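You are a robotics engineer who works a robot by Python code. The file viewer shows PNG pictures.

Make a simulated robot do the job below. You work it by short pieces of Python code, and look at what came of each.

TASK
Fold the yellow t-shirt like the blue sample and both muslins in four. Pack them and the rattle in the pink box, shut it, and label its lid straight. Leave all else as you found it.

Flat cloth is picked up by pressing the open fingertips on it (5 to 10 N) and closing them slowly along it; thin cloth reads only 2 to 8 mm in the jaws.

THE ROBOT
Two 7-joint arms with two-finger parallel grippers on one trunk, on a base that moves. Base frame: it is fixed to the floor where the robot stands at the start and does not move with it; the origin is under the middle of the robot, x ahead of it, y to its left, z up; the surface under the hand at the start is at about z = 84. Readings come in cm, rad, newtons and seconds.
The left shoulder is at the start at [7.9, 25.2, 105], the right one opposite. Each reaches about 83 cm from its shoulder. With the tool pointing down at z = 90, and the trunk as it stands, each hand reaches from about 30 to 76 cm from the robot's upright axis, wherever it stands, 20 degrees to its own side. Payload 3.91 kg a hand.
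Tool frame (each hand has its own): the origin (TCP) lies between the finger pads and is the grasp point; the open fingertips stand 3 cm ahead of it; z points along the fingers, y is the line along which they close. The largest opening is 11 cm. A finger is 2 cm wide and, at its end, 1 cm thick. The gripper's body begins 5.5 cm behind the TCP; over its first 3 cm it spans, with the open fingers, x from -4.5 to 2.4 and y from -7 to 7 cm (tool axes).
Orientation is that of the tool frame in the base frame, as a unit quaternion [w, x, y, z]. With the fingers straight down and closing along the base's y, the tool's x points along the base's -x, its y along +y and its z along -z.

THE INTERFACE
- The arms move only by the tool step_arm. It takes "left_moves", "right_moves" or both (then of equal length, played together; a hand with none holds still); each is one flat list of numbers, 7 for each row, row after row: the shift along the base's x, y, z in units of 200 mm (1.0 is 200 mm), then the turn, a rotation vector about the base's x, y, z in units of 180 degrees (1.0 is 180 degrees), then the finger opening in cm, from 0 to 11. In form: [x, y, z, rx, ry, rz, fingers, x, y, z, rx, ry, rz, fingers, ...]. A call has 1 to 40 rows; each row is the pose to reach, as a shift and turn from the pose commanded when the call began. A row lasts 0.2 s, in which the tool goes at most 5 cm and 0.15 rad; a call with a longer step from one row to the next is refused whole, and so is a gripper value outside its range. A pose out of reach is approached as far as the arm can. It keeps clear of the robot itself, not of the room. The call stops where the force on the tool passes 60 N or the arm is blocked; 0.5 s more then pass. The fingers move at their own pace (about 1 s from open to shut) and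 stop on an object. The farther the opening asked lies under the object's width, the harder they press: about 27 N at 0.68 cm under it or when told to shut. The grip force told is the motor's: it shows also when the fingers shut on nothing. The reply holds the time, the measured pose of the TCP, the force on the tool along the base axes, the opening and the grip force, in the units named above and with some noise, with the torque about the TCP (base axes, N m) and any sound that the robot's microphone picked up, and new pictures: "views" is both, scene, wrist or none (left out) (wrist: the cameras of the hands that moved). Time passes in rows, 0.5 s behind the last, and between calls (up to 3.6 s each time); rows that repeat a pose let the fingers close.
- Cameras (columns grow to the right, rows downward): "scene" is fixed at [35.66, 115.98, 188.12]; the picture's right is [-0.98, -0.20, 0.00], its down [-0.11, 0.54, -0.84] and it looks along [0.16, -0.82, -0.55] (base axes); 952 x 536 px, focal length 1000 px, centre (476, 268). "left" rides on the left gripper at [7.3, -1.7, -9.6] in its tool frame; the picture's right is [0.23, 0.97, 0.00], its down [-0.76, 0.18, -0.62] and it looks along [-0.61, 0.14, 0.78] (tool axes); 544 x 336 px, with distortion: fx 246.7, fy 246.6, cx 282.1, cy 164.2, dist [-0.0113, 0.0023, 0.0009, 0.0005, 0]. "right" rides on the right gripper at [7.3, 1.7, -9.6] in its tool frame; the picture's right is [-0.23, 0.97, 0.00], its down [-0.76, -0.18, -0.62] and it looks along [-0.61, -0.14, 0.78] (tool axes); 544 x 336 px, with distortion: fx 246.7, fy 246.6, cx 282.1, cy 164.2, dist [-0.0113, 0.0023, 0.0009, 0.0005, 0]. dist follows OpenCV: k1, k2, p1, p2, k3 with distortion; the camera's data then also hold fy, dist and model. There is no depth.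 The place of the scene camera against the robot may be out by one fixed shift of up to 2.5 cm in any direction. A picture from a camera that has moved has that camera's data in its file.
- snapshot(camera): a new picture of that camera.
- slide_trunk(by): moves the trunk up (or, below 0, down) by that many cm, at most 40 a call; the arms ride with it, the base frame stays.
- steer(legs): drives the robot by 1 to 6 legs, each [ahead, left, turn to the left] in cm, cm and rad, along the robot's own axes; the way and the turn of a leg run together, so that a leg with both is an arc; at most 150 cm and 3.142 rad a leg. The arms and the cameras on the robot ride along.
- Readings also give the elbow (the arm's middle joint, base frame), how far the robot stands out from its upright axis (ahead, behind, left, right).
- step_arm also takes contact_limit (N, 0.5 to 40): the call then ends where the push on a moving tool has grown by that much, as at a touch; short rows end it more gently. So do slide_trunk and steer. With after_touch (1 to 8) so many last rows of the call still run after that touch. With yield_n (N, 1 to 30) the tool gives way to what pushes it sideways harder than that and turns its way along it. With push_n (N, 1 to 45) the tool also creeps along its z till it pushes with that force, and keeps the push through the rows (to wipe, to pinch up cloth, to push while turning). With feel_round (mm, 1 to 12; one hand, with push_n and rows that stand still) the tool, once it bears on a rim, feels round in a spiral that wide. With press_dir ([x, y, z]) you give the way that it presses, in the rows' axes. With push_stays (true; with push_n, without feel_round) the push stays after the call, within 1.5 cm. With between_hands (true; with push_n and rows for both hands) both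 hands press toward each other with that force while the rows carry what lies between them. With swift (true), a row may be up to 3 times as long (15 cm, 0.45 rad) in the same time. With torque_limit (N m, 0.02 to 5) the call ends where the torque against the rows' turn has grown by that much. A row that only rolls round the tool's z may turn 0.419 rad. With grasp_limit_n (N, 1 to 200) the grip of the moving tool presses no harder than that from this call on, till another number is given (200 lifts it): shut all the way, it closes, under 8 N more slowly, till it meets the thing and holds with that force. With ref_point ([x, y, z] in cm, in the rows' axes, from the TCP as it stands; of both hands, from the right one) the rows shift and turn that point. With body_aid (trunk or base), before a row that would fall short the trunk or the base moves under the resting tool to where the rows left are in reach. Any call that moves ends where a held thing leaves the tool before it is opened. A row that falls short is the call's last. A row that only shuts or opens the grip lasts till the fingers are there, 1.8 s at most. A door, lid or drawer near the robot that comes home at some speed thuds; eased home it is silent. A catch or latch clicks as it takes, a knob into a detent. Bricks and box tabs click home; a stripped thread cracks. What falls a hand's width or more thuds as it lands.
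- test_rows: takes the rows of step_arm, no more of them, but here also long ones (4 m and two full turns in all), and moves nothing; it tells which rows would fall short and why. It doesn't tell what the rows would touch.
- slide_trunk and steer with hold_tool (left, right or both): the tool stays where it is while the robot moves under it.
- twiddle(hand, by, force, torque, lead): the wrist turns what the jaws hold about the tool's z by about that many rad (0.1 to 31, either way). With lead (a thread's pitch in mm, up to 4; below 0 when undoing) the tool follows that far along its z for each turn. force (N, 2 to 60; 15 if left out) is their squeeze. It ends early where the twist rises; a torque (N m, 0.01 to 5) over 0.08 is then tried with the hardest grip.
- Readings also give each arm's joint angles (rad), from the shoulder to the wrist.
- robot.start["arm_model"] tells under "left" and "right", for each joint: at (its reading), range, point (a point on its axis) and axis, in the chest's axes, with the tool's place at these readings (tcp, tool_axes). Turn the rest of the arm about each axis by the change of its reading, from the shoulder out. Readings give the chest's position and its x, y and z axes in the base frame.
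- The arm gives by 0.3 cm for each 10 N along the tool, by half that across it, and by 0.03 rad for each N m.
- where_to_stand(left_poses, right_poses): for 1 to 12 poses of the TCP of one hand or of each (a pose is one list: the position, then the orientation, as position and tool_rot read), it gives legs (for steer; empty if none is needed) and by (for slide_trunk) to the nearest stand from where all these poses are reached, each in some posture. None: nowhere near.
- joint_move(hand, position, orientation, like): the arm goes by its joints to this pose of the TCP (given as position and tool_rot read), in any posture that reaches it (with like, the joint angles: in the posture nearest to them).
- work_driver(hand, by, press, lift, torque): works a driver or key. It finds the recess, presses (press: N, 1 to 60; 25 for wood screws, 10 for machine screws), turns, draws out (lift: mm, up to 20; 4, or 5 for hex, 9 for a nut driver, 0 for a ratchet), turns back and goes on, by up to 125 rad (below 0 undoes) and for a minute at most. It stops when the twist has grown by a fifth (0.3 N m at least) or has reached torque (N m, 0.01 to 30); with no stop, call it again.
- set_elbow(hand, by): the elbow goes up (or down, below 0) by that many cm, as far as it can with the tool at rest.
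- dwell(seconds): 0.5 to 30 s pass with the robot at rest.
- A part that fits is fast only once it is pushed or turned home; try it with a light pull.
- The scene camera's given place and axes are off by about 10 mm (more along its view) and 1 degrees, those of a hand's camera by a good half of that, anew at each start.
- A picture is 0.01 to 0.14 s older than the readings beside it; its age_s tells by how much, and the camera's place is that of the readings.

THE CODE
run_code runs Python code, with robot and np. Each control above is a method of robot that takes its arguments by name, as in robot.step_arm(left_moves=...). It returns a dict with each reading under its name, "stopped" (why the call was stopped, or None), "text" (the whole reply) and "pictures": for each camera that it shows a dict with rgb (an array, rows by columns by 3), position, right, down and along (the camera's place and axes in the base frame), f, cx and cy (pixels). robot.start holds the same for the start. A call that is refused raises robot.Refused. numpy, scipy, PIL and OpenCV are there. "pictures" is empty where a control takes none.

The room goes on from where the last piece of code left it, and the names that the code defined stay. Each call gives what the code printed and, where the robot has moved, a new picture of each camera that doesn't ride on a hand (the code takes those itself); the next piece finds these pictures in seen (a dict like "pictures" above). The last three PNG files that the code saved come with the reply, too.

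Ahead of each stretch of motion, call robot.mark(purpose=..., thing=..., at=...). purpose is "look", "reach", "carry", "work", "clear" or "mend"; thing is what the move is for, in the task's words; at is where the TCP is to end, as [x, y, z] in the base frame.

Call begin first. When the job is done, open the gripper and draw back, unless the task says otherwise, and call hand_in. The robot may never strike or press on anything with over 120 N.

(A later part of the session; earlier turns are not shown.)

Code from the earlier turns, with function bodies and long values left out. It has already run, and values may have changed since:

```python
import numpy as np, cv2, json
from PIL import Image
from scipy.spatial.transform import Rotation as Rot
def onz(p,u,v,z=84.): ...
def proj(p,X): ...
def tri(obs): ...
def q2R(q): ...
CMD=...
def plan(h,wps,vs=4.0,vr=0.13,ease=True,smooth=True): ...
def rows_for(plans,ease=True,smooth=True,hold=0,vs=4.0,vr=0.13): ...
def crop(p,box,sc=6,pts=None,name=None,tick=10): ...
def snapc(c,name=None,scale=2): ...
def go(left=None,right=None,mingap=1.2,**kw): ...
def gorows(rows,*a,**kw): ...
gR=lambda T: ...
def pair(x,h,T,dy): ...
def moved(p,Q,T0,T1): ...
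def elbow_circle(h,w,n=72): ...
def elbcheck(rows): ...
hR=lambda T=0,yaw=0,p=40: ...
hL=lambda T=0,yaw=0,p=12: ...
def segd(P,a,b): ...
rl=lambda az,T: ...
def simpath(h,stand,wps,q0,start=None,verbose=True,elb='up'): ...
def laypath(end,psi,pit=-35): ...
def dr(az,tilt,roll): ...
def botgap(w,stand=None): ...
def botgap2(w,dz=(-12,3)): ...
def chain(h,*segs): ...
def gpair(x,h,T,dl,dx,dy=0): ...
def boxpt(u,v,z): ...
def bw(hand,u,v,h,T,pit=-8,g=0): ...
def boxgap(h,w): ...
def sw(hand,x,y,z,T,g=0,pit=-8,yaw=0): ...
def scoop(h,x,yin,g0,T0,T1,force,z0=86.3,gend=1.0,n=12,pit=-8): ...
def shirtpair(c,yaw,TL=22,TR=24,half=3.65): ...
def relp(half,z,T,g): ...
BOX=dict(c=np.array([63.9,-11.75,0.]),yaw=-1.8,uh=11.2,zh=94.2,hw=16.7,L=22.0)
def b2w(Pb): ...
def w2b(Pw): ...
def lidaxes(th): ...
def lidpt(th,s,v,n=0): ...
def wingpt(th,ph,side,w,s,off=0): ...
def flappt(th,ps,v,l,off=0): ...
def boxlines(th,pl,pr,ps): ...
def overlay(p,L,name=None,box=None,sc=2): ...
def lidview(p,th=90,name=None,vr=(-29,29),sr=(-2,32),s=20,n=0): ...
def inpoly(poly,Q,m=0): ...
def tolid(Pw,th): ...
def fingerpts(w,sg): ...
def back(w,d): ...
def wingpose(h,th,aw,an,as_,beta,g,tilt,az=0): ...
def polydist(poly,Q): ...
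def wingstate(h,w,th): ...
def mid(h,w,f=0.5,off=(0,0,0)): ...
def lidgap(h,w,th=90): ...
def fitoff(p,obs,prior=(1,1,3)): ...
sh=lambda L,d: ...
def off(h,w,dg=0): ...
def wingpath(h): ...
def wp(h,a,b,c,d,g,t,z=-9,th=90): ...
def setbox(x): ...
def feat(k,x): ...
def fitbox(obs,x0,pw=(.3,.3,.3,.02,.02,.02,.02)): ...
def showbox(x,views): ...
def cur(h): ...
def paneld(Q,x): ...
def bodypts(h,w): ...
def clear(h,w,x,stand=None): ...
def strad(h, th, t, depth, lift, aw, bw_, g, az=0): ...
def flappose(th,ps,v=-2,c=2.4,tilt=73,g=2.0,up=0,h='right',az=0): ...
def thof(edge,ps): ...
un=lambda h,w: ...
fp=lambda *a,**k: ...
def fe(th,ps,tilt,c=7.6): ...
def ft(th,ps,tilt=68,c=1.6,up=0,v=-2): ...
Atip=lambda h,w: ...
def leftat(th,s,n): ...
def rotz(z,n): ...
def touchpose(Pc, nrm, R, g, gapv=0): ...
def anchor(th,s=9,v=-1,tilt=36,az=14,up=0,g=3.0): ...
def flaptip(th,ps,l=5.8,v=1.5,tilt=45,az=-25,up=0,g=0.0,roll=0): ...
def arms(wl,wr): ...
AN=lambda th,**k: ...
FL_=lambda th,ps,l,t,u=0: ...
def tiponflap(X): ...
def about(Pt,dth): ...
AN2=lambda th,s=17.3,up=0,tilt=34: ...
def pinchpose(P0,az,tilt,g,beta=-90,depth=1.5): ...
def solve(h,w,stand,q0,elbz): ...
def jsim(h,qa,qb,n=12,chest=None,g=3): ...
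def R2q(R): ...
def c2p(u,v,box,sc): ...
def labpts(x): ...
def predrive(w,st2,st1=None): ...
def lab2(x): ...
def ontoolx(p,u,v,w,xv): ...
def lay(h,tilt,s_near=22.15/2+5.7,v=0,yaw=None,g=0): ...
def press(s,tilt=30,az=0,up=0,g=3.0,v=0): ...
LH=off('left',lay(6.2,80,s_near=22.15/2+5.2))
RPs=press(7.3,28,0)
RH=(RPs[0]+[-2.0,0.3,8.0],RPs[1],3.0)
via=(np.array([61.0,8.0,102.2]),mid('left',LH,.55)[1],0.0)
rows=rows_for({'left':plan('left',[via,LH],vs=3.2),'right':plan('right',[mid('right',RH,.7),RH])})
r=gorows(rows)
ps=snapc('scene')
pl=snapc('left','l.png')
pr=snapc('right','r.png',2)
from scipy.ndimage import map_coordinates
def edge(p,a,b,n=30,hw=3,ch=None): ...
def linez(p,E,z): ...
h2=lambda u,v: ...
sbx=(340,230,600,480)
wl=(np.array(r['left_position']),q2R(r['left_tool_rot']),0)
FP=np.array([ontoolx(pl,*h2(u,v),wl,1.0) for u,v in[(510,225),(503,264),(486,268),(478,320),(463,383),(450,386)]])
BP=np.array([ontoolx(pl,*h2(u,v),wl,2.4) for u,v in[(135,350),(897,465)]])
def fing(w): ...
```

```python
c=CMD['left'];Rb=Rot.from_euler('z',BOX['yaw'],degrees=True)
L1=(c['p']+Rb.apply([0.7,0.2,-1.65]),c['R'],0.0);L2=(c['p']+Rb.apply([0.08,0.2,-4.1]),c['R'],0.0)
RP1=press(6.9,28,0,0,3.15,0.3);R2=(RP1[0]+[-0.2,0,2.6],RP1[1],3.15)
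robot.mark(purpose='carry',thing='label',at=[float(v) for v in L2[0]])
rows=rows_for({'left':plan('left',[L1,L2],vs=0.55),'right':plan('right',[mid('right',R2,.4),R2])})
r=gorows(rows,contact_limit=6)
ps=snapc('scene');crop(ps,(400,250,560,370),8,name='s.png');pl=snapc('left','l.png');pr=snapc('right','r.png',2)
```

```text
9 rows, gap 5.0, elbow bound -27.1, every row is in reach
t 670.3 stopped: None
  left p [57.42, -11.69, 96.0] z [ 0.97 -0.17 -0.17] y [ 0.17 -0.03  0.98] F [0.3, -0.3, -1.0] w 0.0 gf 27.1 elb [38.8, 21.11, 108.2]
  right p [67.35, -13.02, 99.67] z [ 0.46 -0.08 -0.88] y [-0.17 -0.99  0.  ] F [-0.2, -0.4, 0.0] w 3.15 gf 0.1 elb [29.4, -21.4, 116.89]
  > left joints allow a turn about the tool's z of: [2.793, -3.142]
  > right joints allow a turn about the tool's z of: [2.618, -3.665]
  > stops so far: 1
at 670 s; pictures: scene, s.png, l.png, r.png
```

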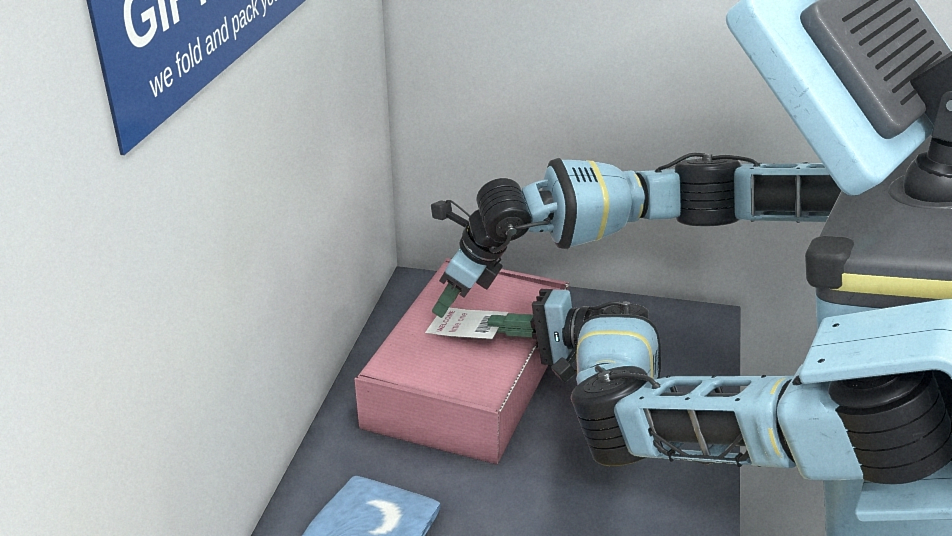

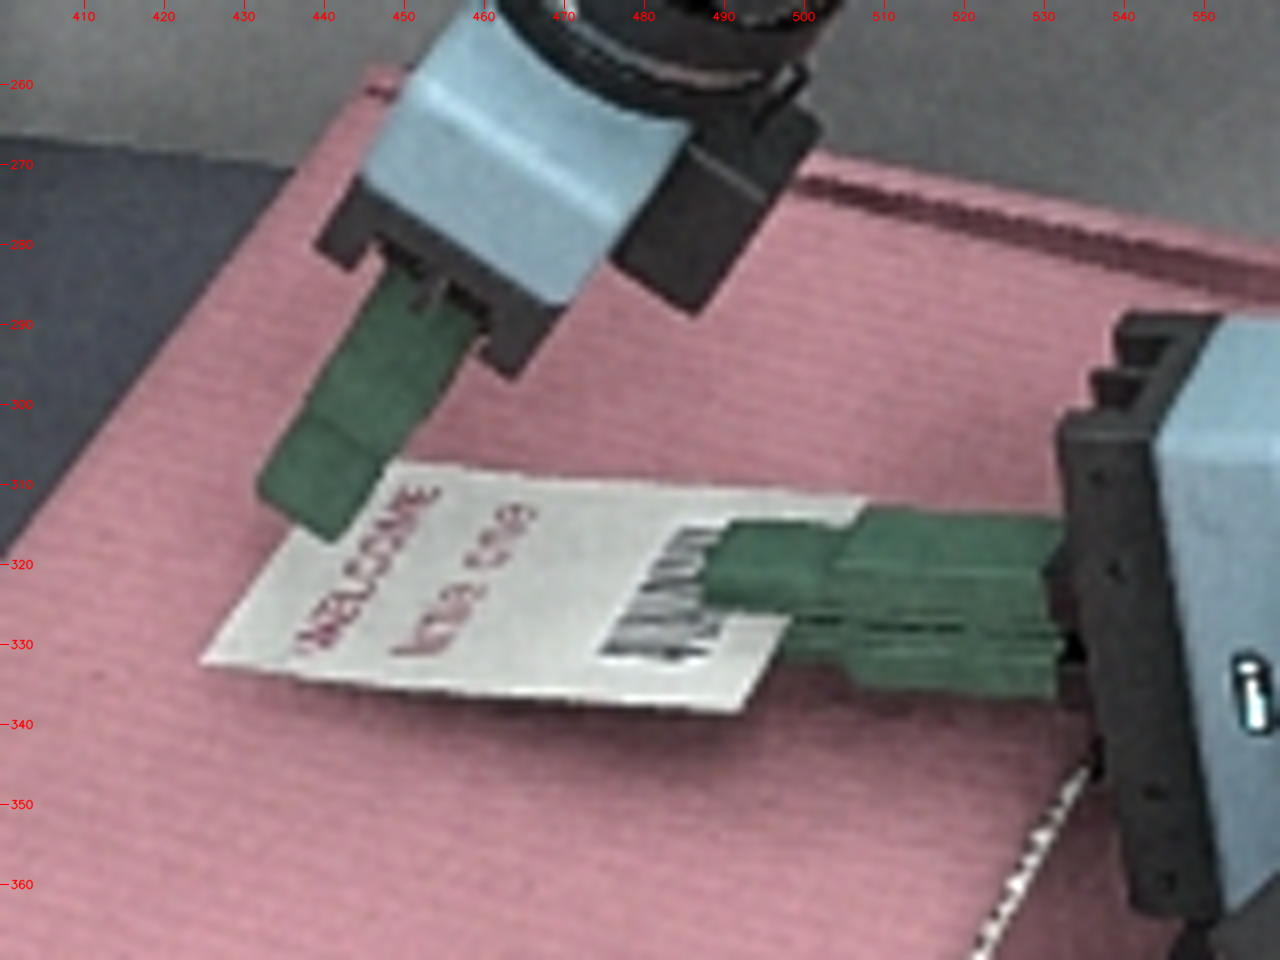

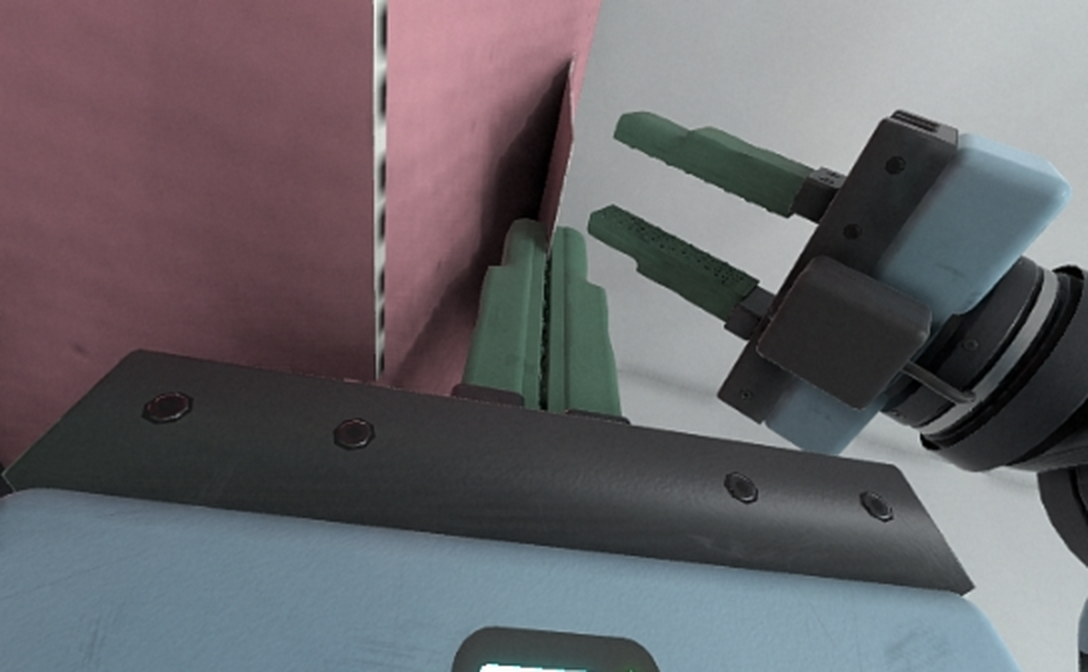

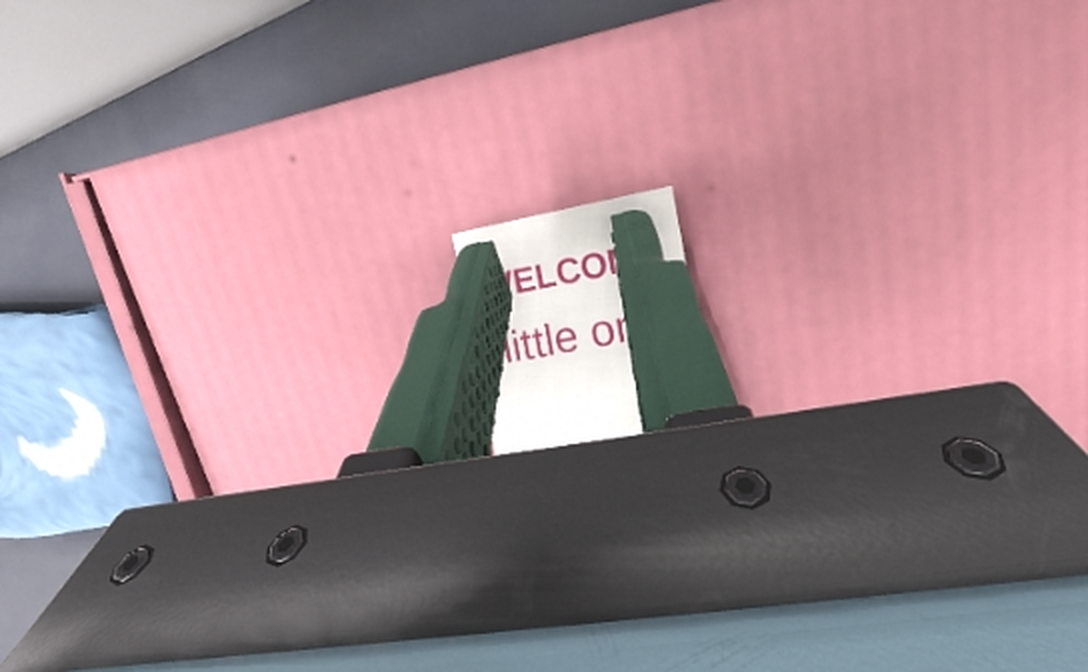

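```python
a=linez(pr,edge(pr,h2(92,179),h2(720,0),ch=[1,0,0]),94.3);b=linez(pr,edge(pr,h2(453,234),h2(672,186),ch=[0,1,0]),94.1);print(a,b)
for q in[(453,234),(672,186)]: print(np.round(w2b(onz(pr,*h2(*q),94.1)),2))
assert abs(a[1]-b[1])<1.2
c=CMD['right'];p0=c['p'].copy()
rows={'right':[(p0+np.array([0.2,0,-1.3])*f,c['R'],c['g']) for f in(.25,.65,1)]};rows['right']+=[rows['right'][-1]]*8
robot.mark(purpose='work',thing='label',at=[float(v) for v in RP1[0]])
r=gorows(rows,push_n=12,press_dir=[0,0,-1]);print(r['right_wrist_torque'],r['left_ft_force'],r['left_width']);RPR=np.array(r['right_position'])
ps=snapc('scene');crop(ps,(400,250,560,370),8,name='s.png');pl=snapc('left','l.png');pr=snapc('right','r.png',2)
```

```text
(array([75.84, -9.97]), -9.47, 0.02) (array([ 70.21, -13.57]), -9.68, 0.02)
[ 5.63  3.96 94.1 ]
[ 5.67 -3.54 94.1 ]
11 rows, gap 5.0, elbow bound -24.4, every row is in reach
t 672.6 stopped: None
  right p [67.47, -12.92, 97.24] z [ 0.46 -0.09 -0.88] y [-0.17 -0.98  0.  ] F [-1.8, 0.0, 11.1] w 3.15 gf 0.2 elb [29.3, -20.5, 115.9]
  > right joints allow a turn about the tool's z of: [2.618, -3.665]
  > stops so far: 1
  !! off right [-0.03 -0.01 -1.16]
[-0.1, 0.07, 0.0] [2.6, -1.3, -1.7] 0.0
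at 673 s; pictures: scene, s.png, l.png, r.png
```

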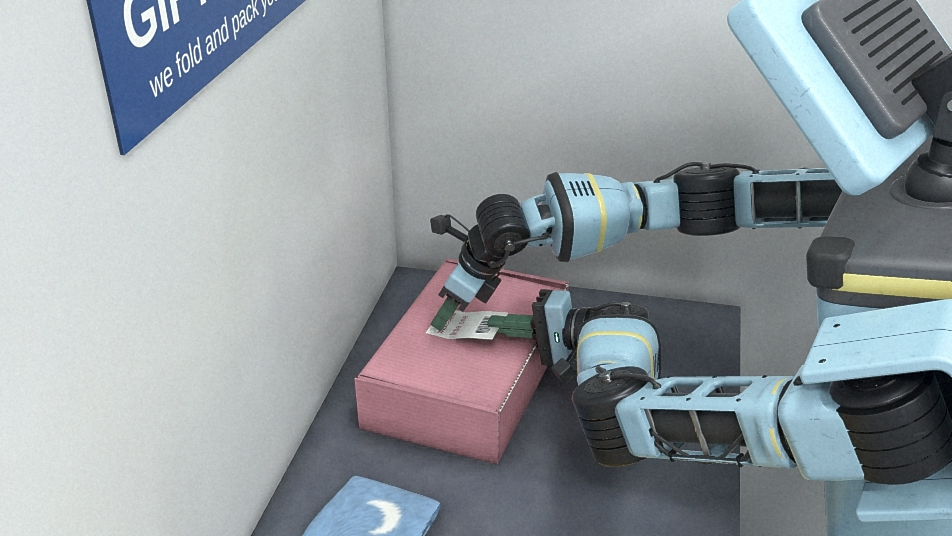

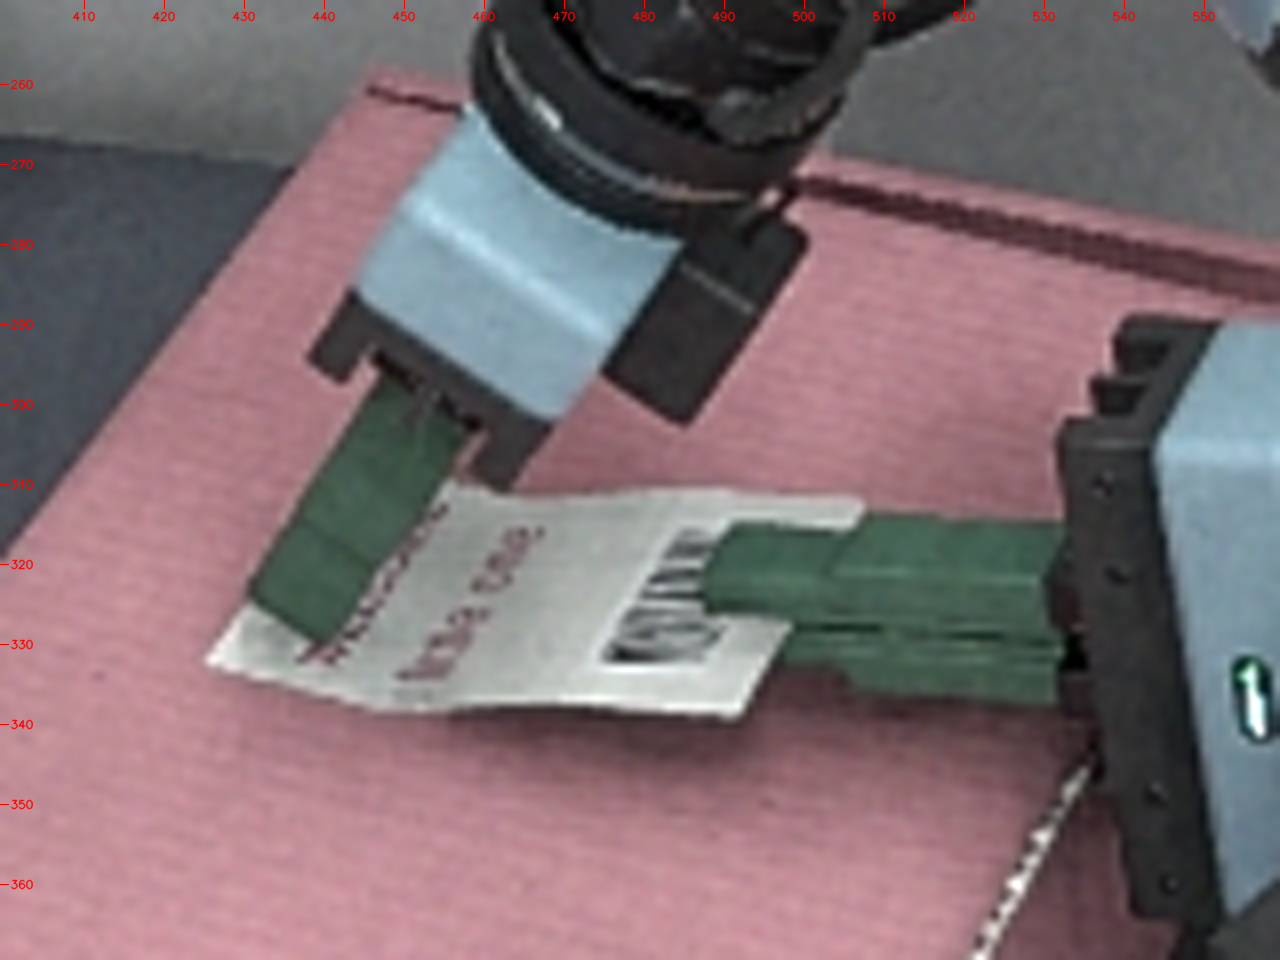

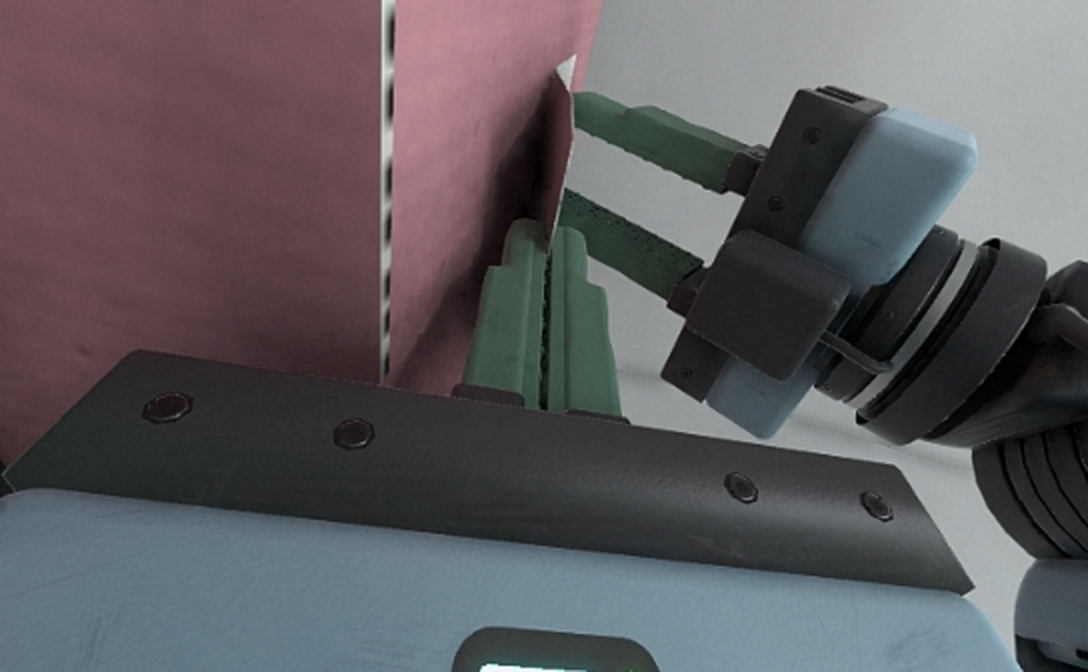

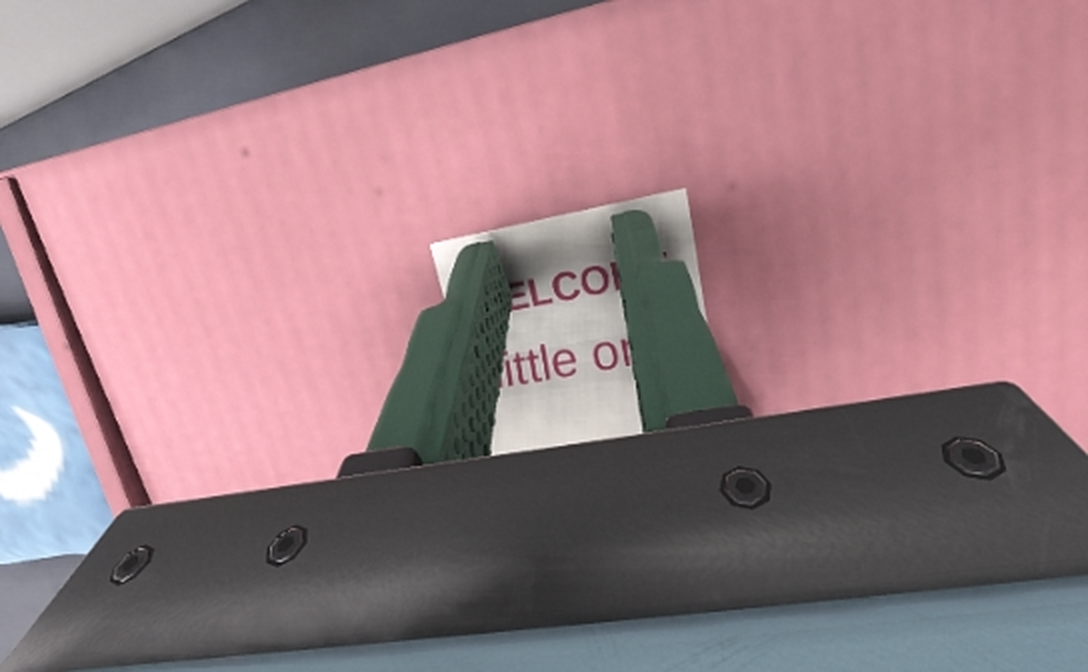

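```python
CMD['right']['p']=RPR-[0,0,0.45]
c=CMD['left'];w0=(c['p']+[0,0,0.3],c['R'],1.4);w1=back(w0,3.5);w2=(back(w0,7)[0]+[0,5,2.5],c['R'],3.0);w3=(np.array([54,20,106.]),dr(-6,78,90),5.0)
rows=rows_for({'left':plan('left',[w1,w2,w3],vs=2.6)})
rows['left']=[(c['p']+[0,0,0.15],c['R'],1.4),w0,w0]+rows['left']
rows['left']=[(p,R,max(g,1.4)) for p,R,g in rows['left']]
print([np.round(w2b(w[0])[[0,1,2]],1).tolist() for w in rows['left']][:9]);elbcheck(rows)
robot.mark(purpose='clear',thing='label',at=[float(v) for v in w3[0]])
r=gorows(rows);print(r['right_position'],r['right_ft_force'])
ps=snapc('scene');crop(ps,(400,250,560,370),8,name='s.png');pr=snapc('right','r.png',2)
```

```text
[[-7.2, -0.2, 96.2], [-7.2, -0.2, 96.3], [-7.2, -0.2, 96.3], [-8.6, -0.3, 96.3], [-10.8, -0.1, 97.0], [-12.6, 1.0, 98.0], [-14.2, 2.9, 99.2], [-15.1, 5.0, 100.2], [-15.4, 7.1, 100.9]]
left 
  0: low 98 up 122 j5 0.55 j6 -1.36 j7 0.85 e0.0 d57
  3: low 97 up 122 j5 0.55 j6 -1.40 j7 0.85 e0.0 d56
  5: low 95 up 125 j5 0.60 j6 -1.52 j7 0.94 e0.0 d52
  8: low 93 up 132 j5 0.70 j6 -1.57 j7 1.16 e0.0 d45
  10: low 92 up 134 j5 0.67 j6 -1.62 j7 1.21 e0.0 d41
  13: low 91 up 135 j5 0.54 j6 -1.72 j7 1.20 e0.0 d36
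  15: low 91 up 135 j5 0.38 j6 -1.78 j7 1.11 e0.0 d33
  18: low 91 up 133 j5 0.12 j6 -1.76 j7 0.90 e0.0 d30
19 rows, gap 2.7, elbow bound -23.7, every row is in reach
t 677.4 stopped: None
  left p [53.99, 19.87, 106.0] z [ 0.97 -0.1  -0.2 ] y [ 0.2  -0.02  0.98] F [0.0, -0.3, -1.2] w 4.92 gf 0.1 elb [41.3, 51.71, 114.88]
  > left joints allow a turn about the tool's z of: [3.84, -4.189]
  > stops so far: 1
[67.47, -12.92, 97.24] [-1.7, -0.2, 10.4]
at 677 s; pictures: scene, s.png, r.png
```

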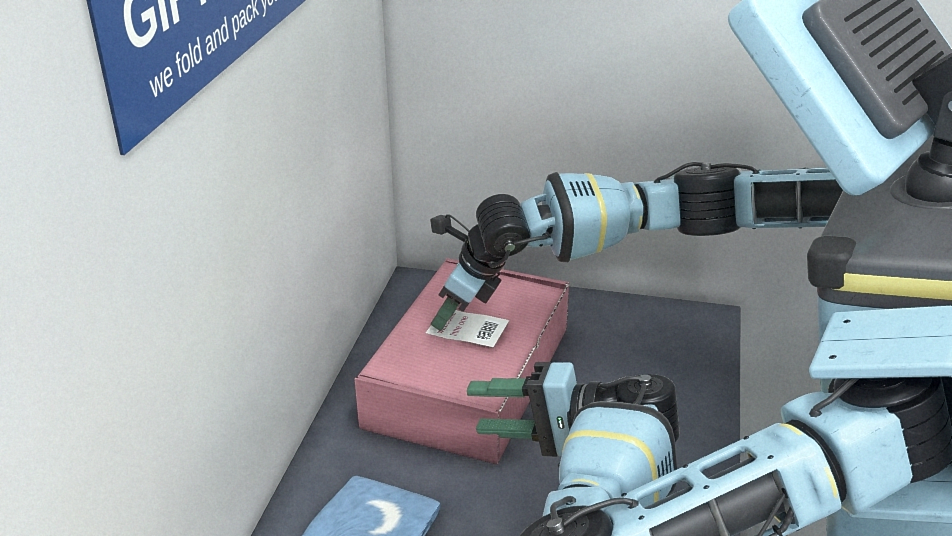

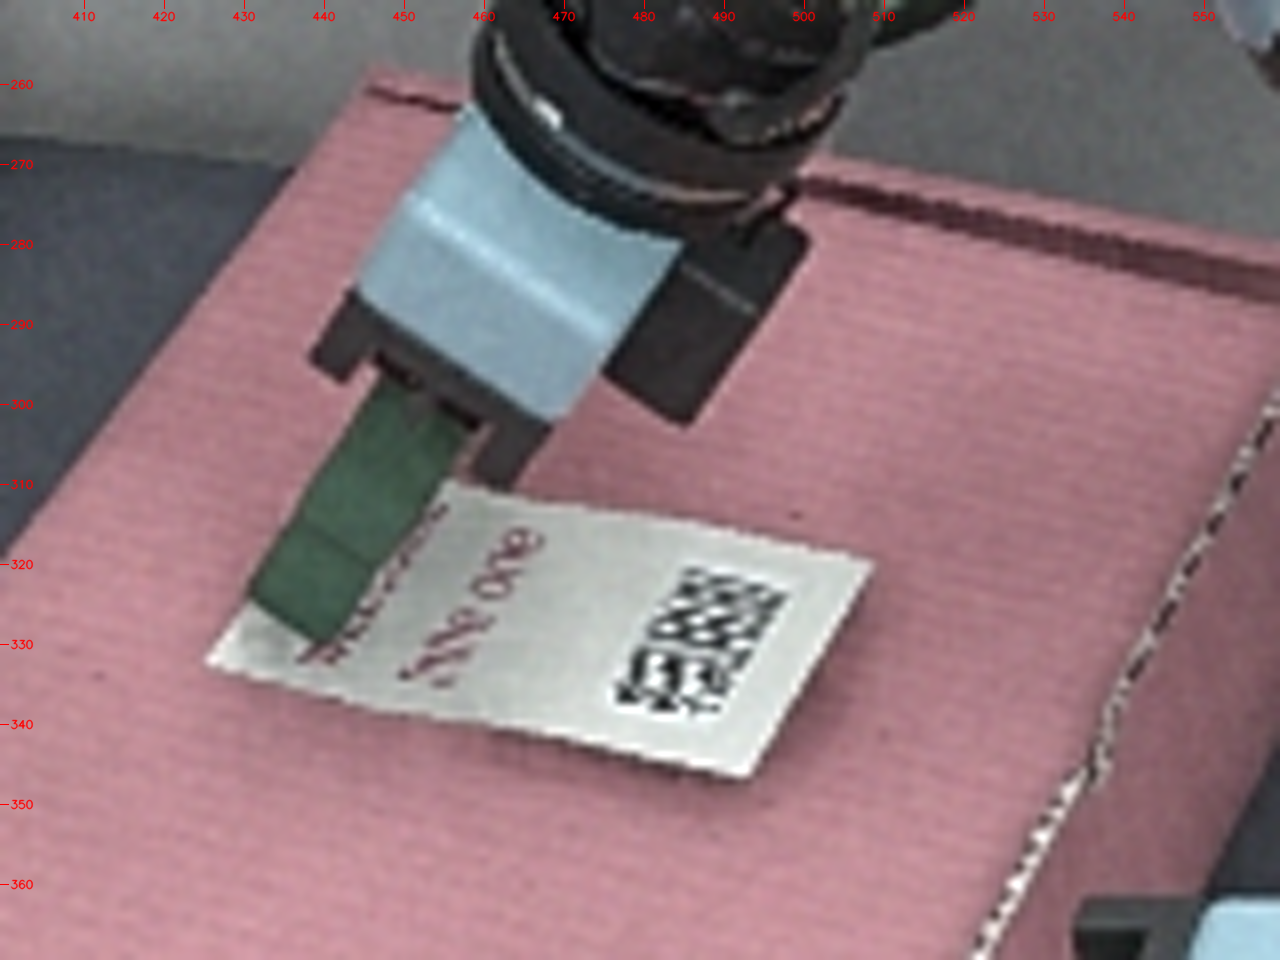

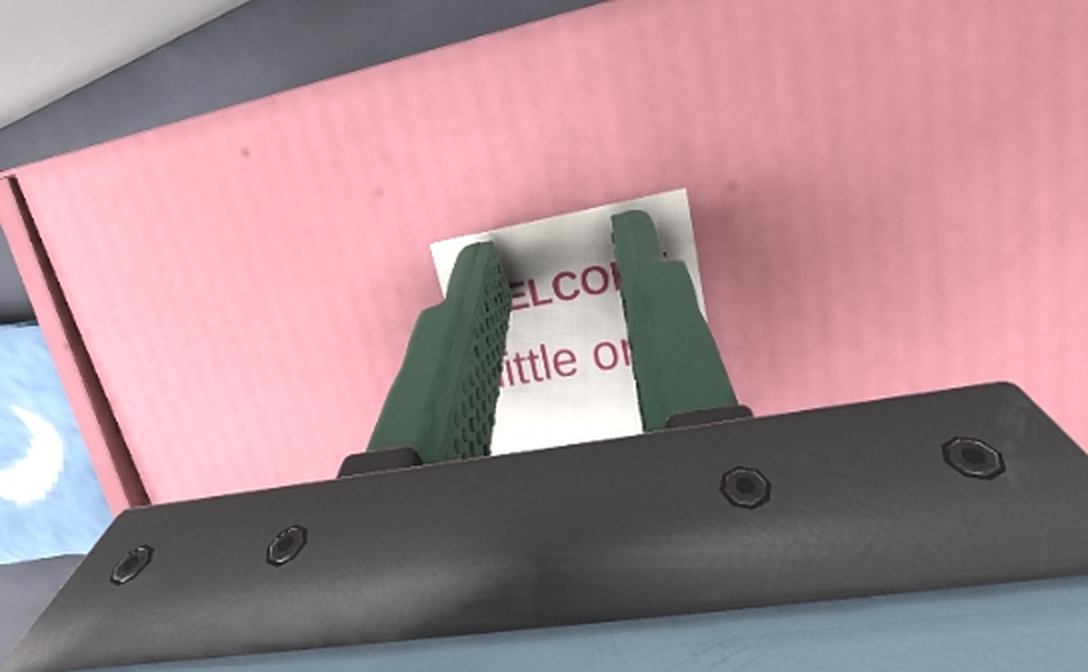

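```python
def hop_press(du,dz,N=12):
    global RPR
    c=CMD['right'];tgt=RPR+Rb.apply([du,0,dz])
    robot.mark(purpose='work',thing='label',at=[float(v) for v in tgt])
    r=go(right=[(RPR+Rb.apply([du*.1,0,1.3]),c['R'],c['g']),(RPR+Rb.apply([du*.7,0,1.6]),c['R'],c['g']),(tgt+[0,0,0.8],c['R'],c['g'])],vs=1.4,wall=-36)
    return tgt
def push(N=12,n=9):
    global RPR
    c=CMD['right'];r=gorows({'right':[(c['p'].copy(),c['R'],c['g'])]*n},push_n=N,press_dir=[0,0,-1],wall=-36)
    RPR=np.array(r['right_position']);CMD['right']['p']=RPR-[0,0,0.45];print(r['right_wrist_torque']);return r
hop_press(-3.7,-0.12)
ps=snapc('scene');A=crop(ps,(400,280,540,370),7)
r=push()
ps=snapc('scene');B=crop(ps,(400,280,540,370),7);Image.fromarray(np.vstack([A,B])).save('s.png');pr=snapc('right','r.png',2)
```

```text
5 rows, gap 23.3, elbow bound -27.3, every row is in reach
t 678.9 stopped: None
  right p [63.88, -12.33, 97.84] z [ 0.46 -0.08 -0.88] y [-0.17 -0.98 -0.  ] F [-0.2, -0.1, -0.3] w 3.15 gf 0.1 elb [27.61, -24.79, 114.99]
  > right joints allow a turn about the tool's z of: [2.443, -3.84]
  > stops so far: 1
9 rows, gap 23.3, elbow bound -27.3, every row is in reach
t 680.8 stopped: None
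  right p [63.89, -12.29, 97.09] z [ 0.47 -0.09 -0.88] y [-0.17 -0.98  0.  ] F [-2.1, -1.3, 10.5] w 3.15 gf 0.8 elb [27.61, -24.59, 114.59]
  > right joints allow a turn about the tool's z of: [2.443, -3.84]
  > stops so far: 1
  !! off right [ 0.06 -0.01 -0.83]
[-0.12, -0.04, 0.01]
at 681 s; pictures: scene, s.png, r.png
```

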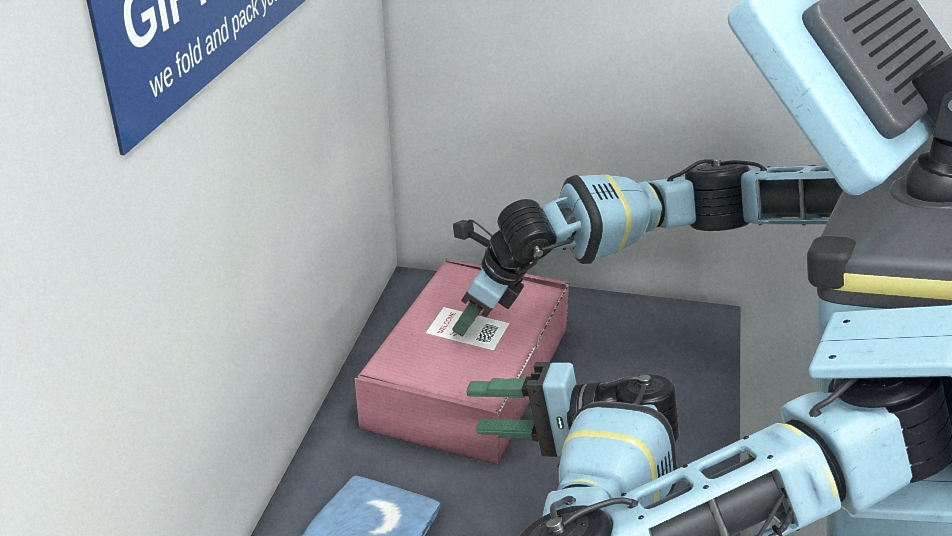

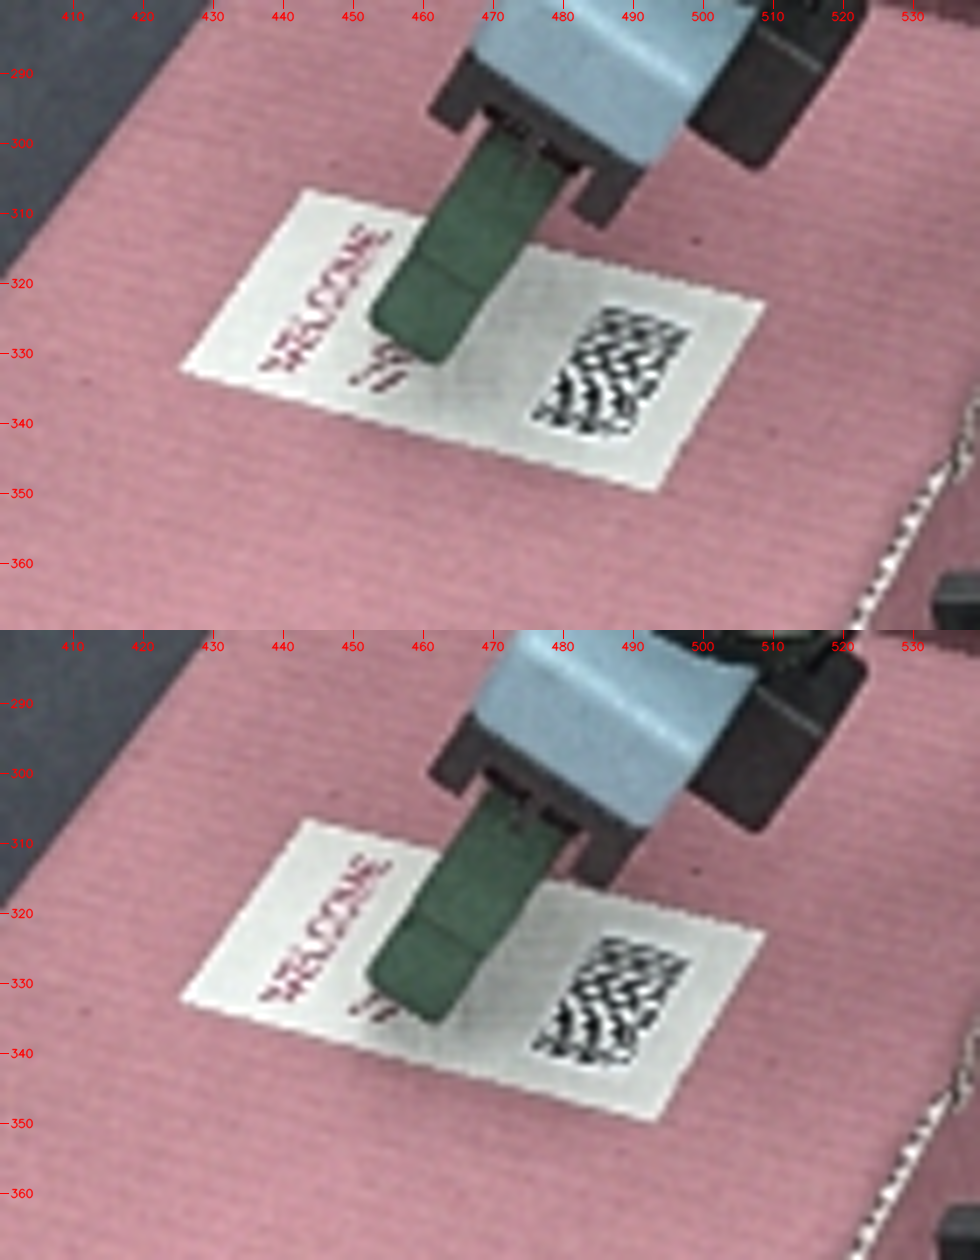

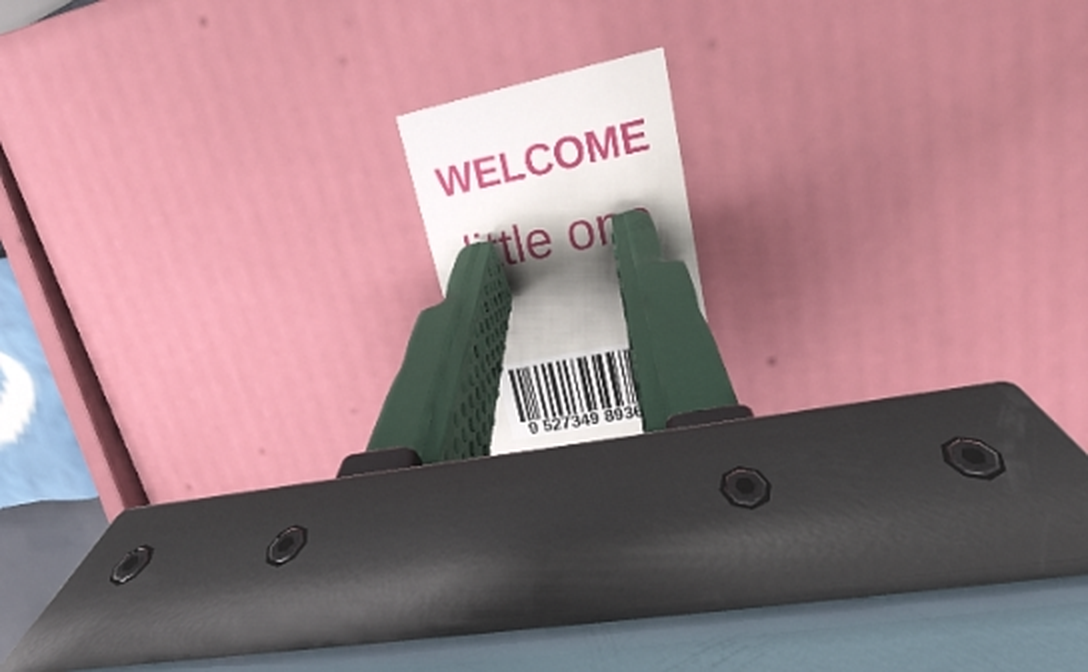

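```python
hop_press(-4.0,-0.13)
r=push()
ps=snapc('scene');crop(ps,(400,280,560,370),7,name='s.png');pr=snapc('right','r.png',2)
```

```text
6 rows, gap 21.8, elbow bound -29.9, every row is in reach
t 683.1 stopped: None
  right p [59.9, -11.64, 97.56] z [ 0.46 -0.08 -0.88] y [-0.17 -0.99  0.  ] F [-0.4, 0.1, 0.0] w 3.15 gf 0.1 elb [25.78, -27.71, 113.99]
  > right joints allow a turn about the tool's z of: [2.443, -4.189]
  > stops so far: 1
9 rows, gap 21.8, elbow bound -29.9, every row is in reach
t 685.1 stopped: None
  right p [59.9, -11.64, 96.91] z [ 0.47 -0.09 -0.88] y [-0.17 -0.98  0.  ] F [-1.6, -1.2, 10.8] w 3.15 gf 0.4 elb [25.7, -27.61, 113.7]
  > right joints allow a turn about the tool's z of: [2.443, -4.189]
  > stops so far: 1
  !! off right [-0.05 -0.04 -0.85]
[-0.13, 0.03, 0.0]
at 685 s; pictures: scene, s.png, r.png
```

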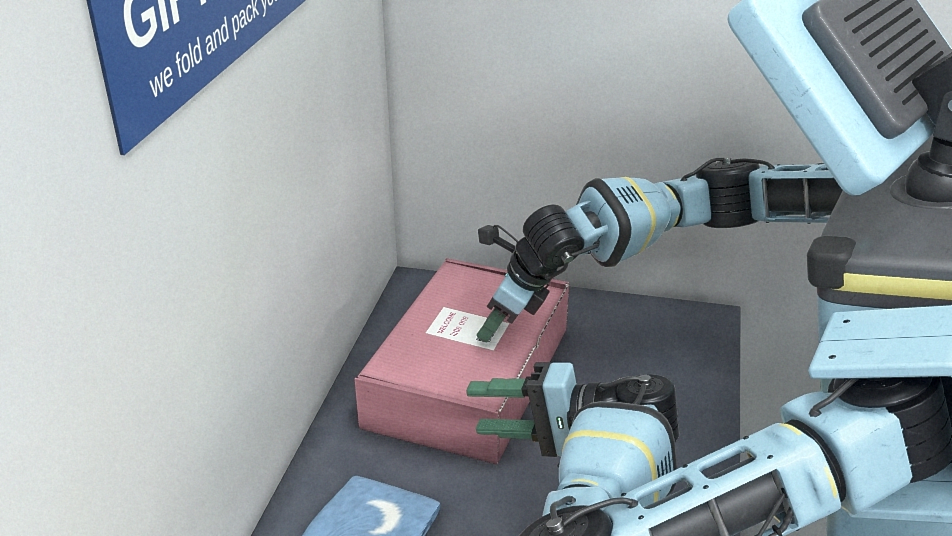

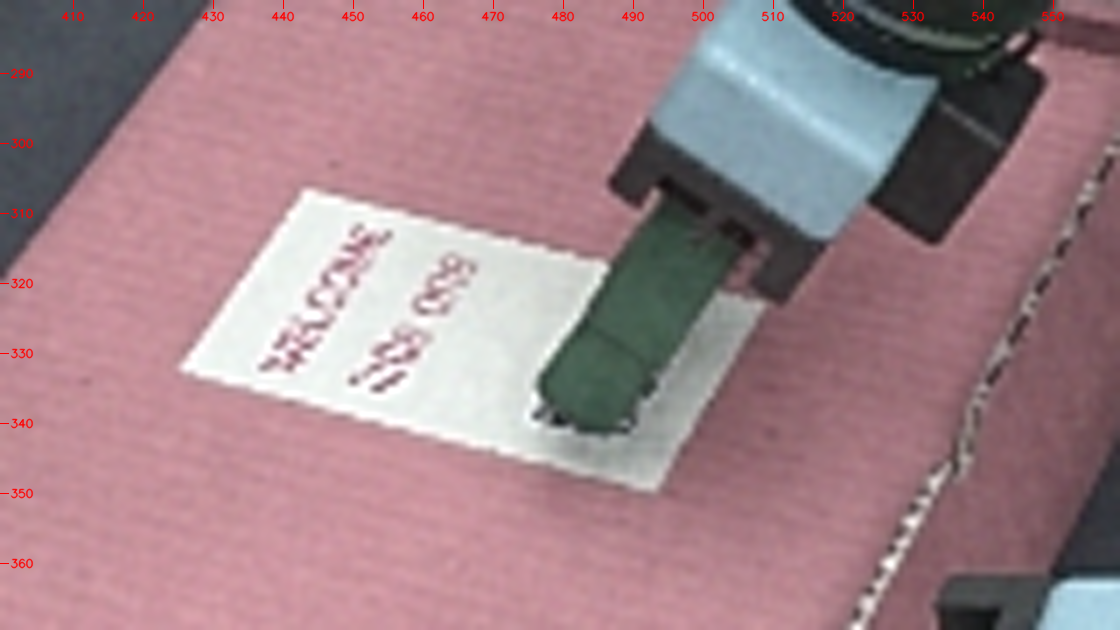

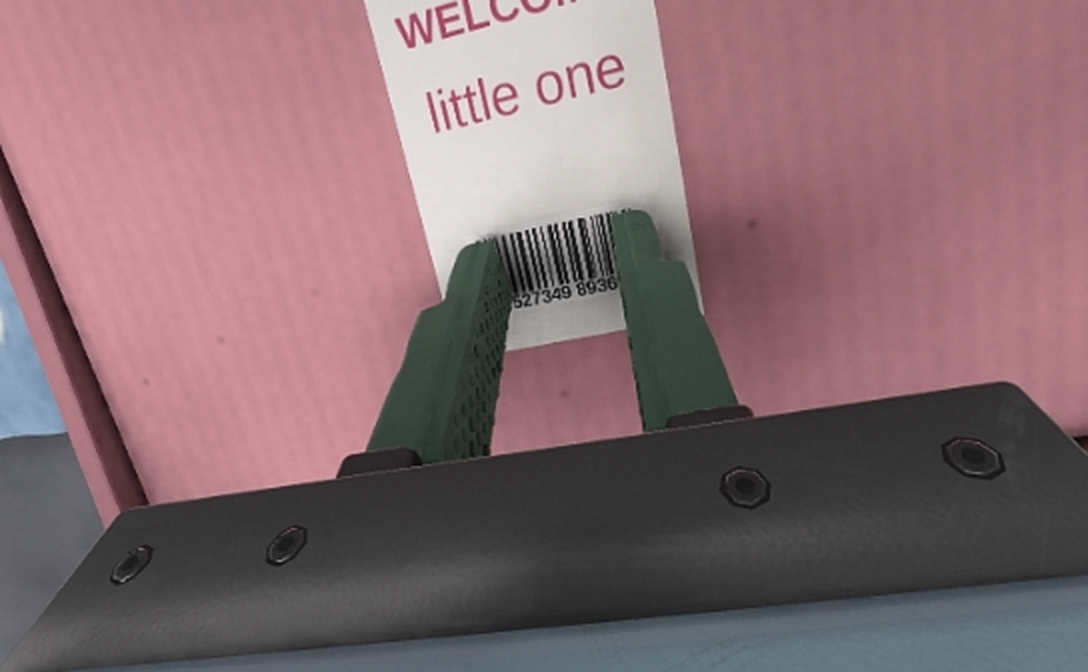

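```python
c=CMD['right'];wf=(np.array([55.0,-10.0,112.0]),dr(-10,36,180),9.0)
robot.mark(purpose='clear',thing='pink box',at=[float(v) for v in wf[0]])
r=go(right=[(RPR+[-0.3,0,3.5],c['R'],3.15),wf],vs=3,wall=-37)
ps=snapc('scene');crop(ps,(340,230,600,480),5,name='s.png');pr=snapc('right','r.png',2);pl=snapc('left','l.png',2)
```

```text
7 rows, gap 20.7, elbow bound -33.2, every row is in reach
t 687.0 stopped: None
  right p [55.01, -10.01, 111.83] z [ 0.58 -0.1  -0.81] y [-0.17 -0.99 -0.  ] F [0.1, -0.3, -0.2] w 8.97 gf 0.0 elb [25.1, -31.2, 119.31]
  > right joints allow a turn about the tool's z of: [2.443, -4.363]
  > stops so far: 1
at 687 s; pictures: scene, s.png, r.png, l.png
```

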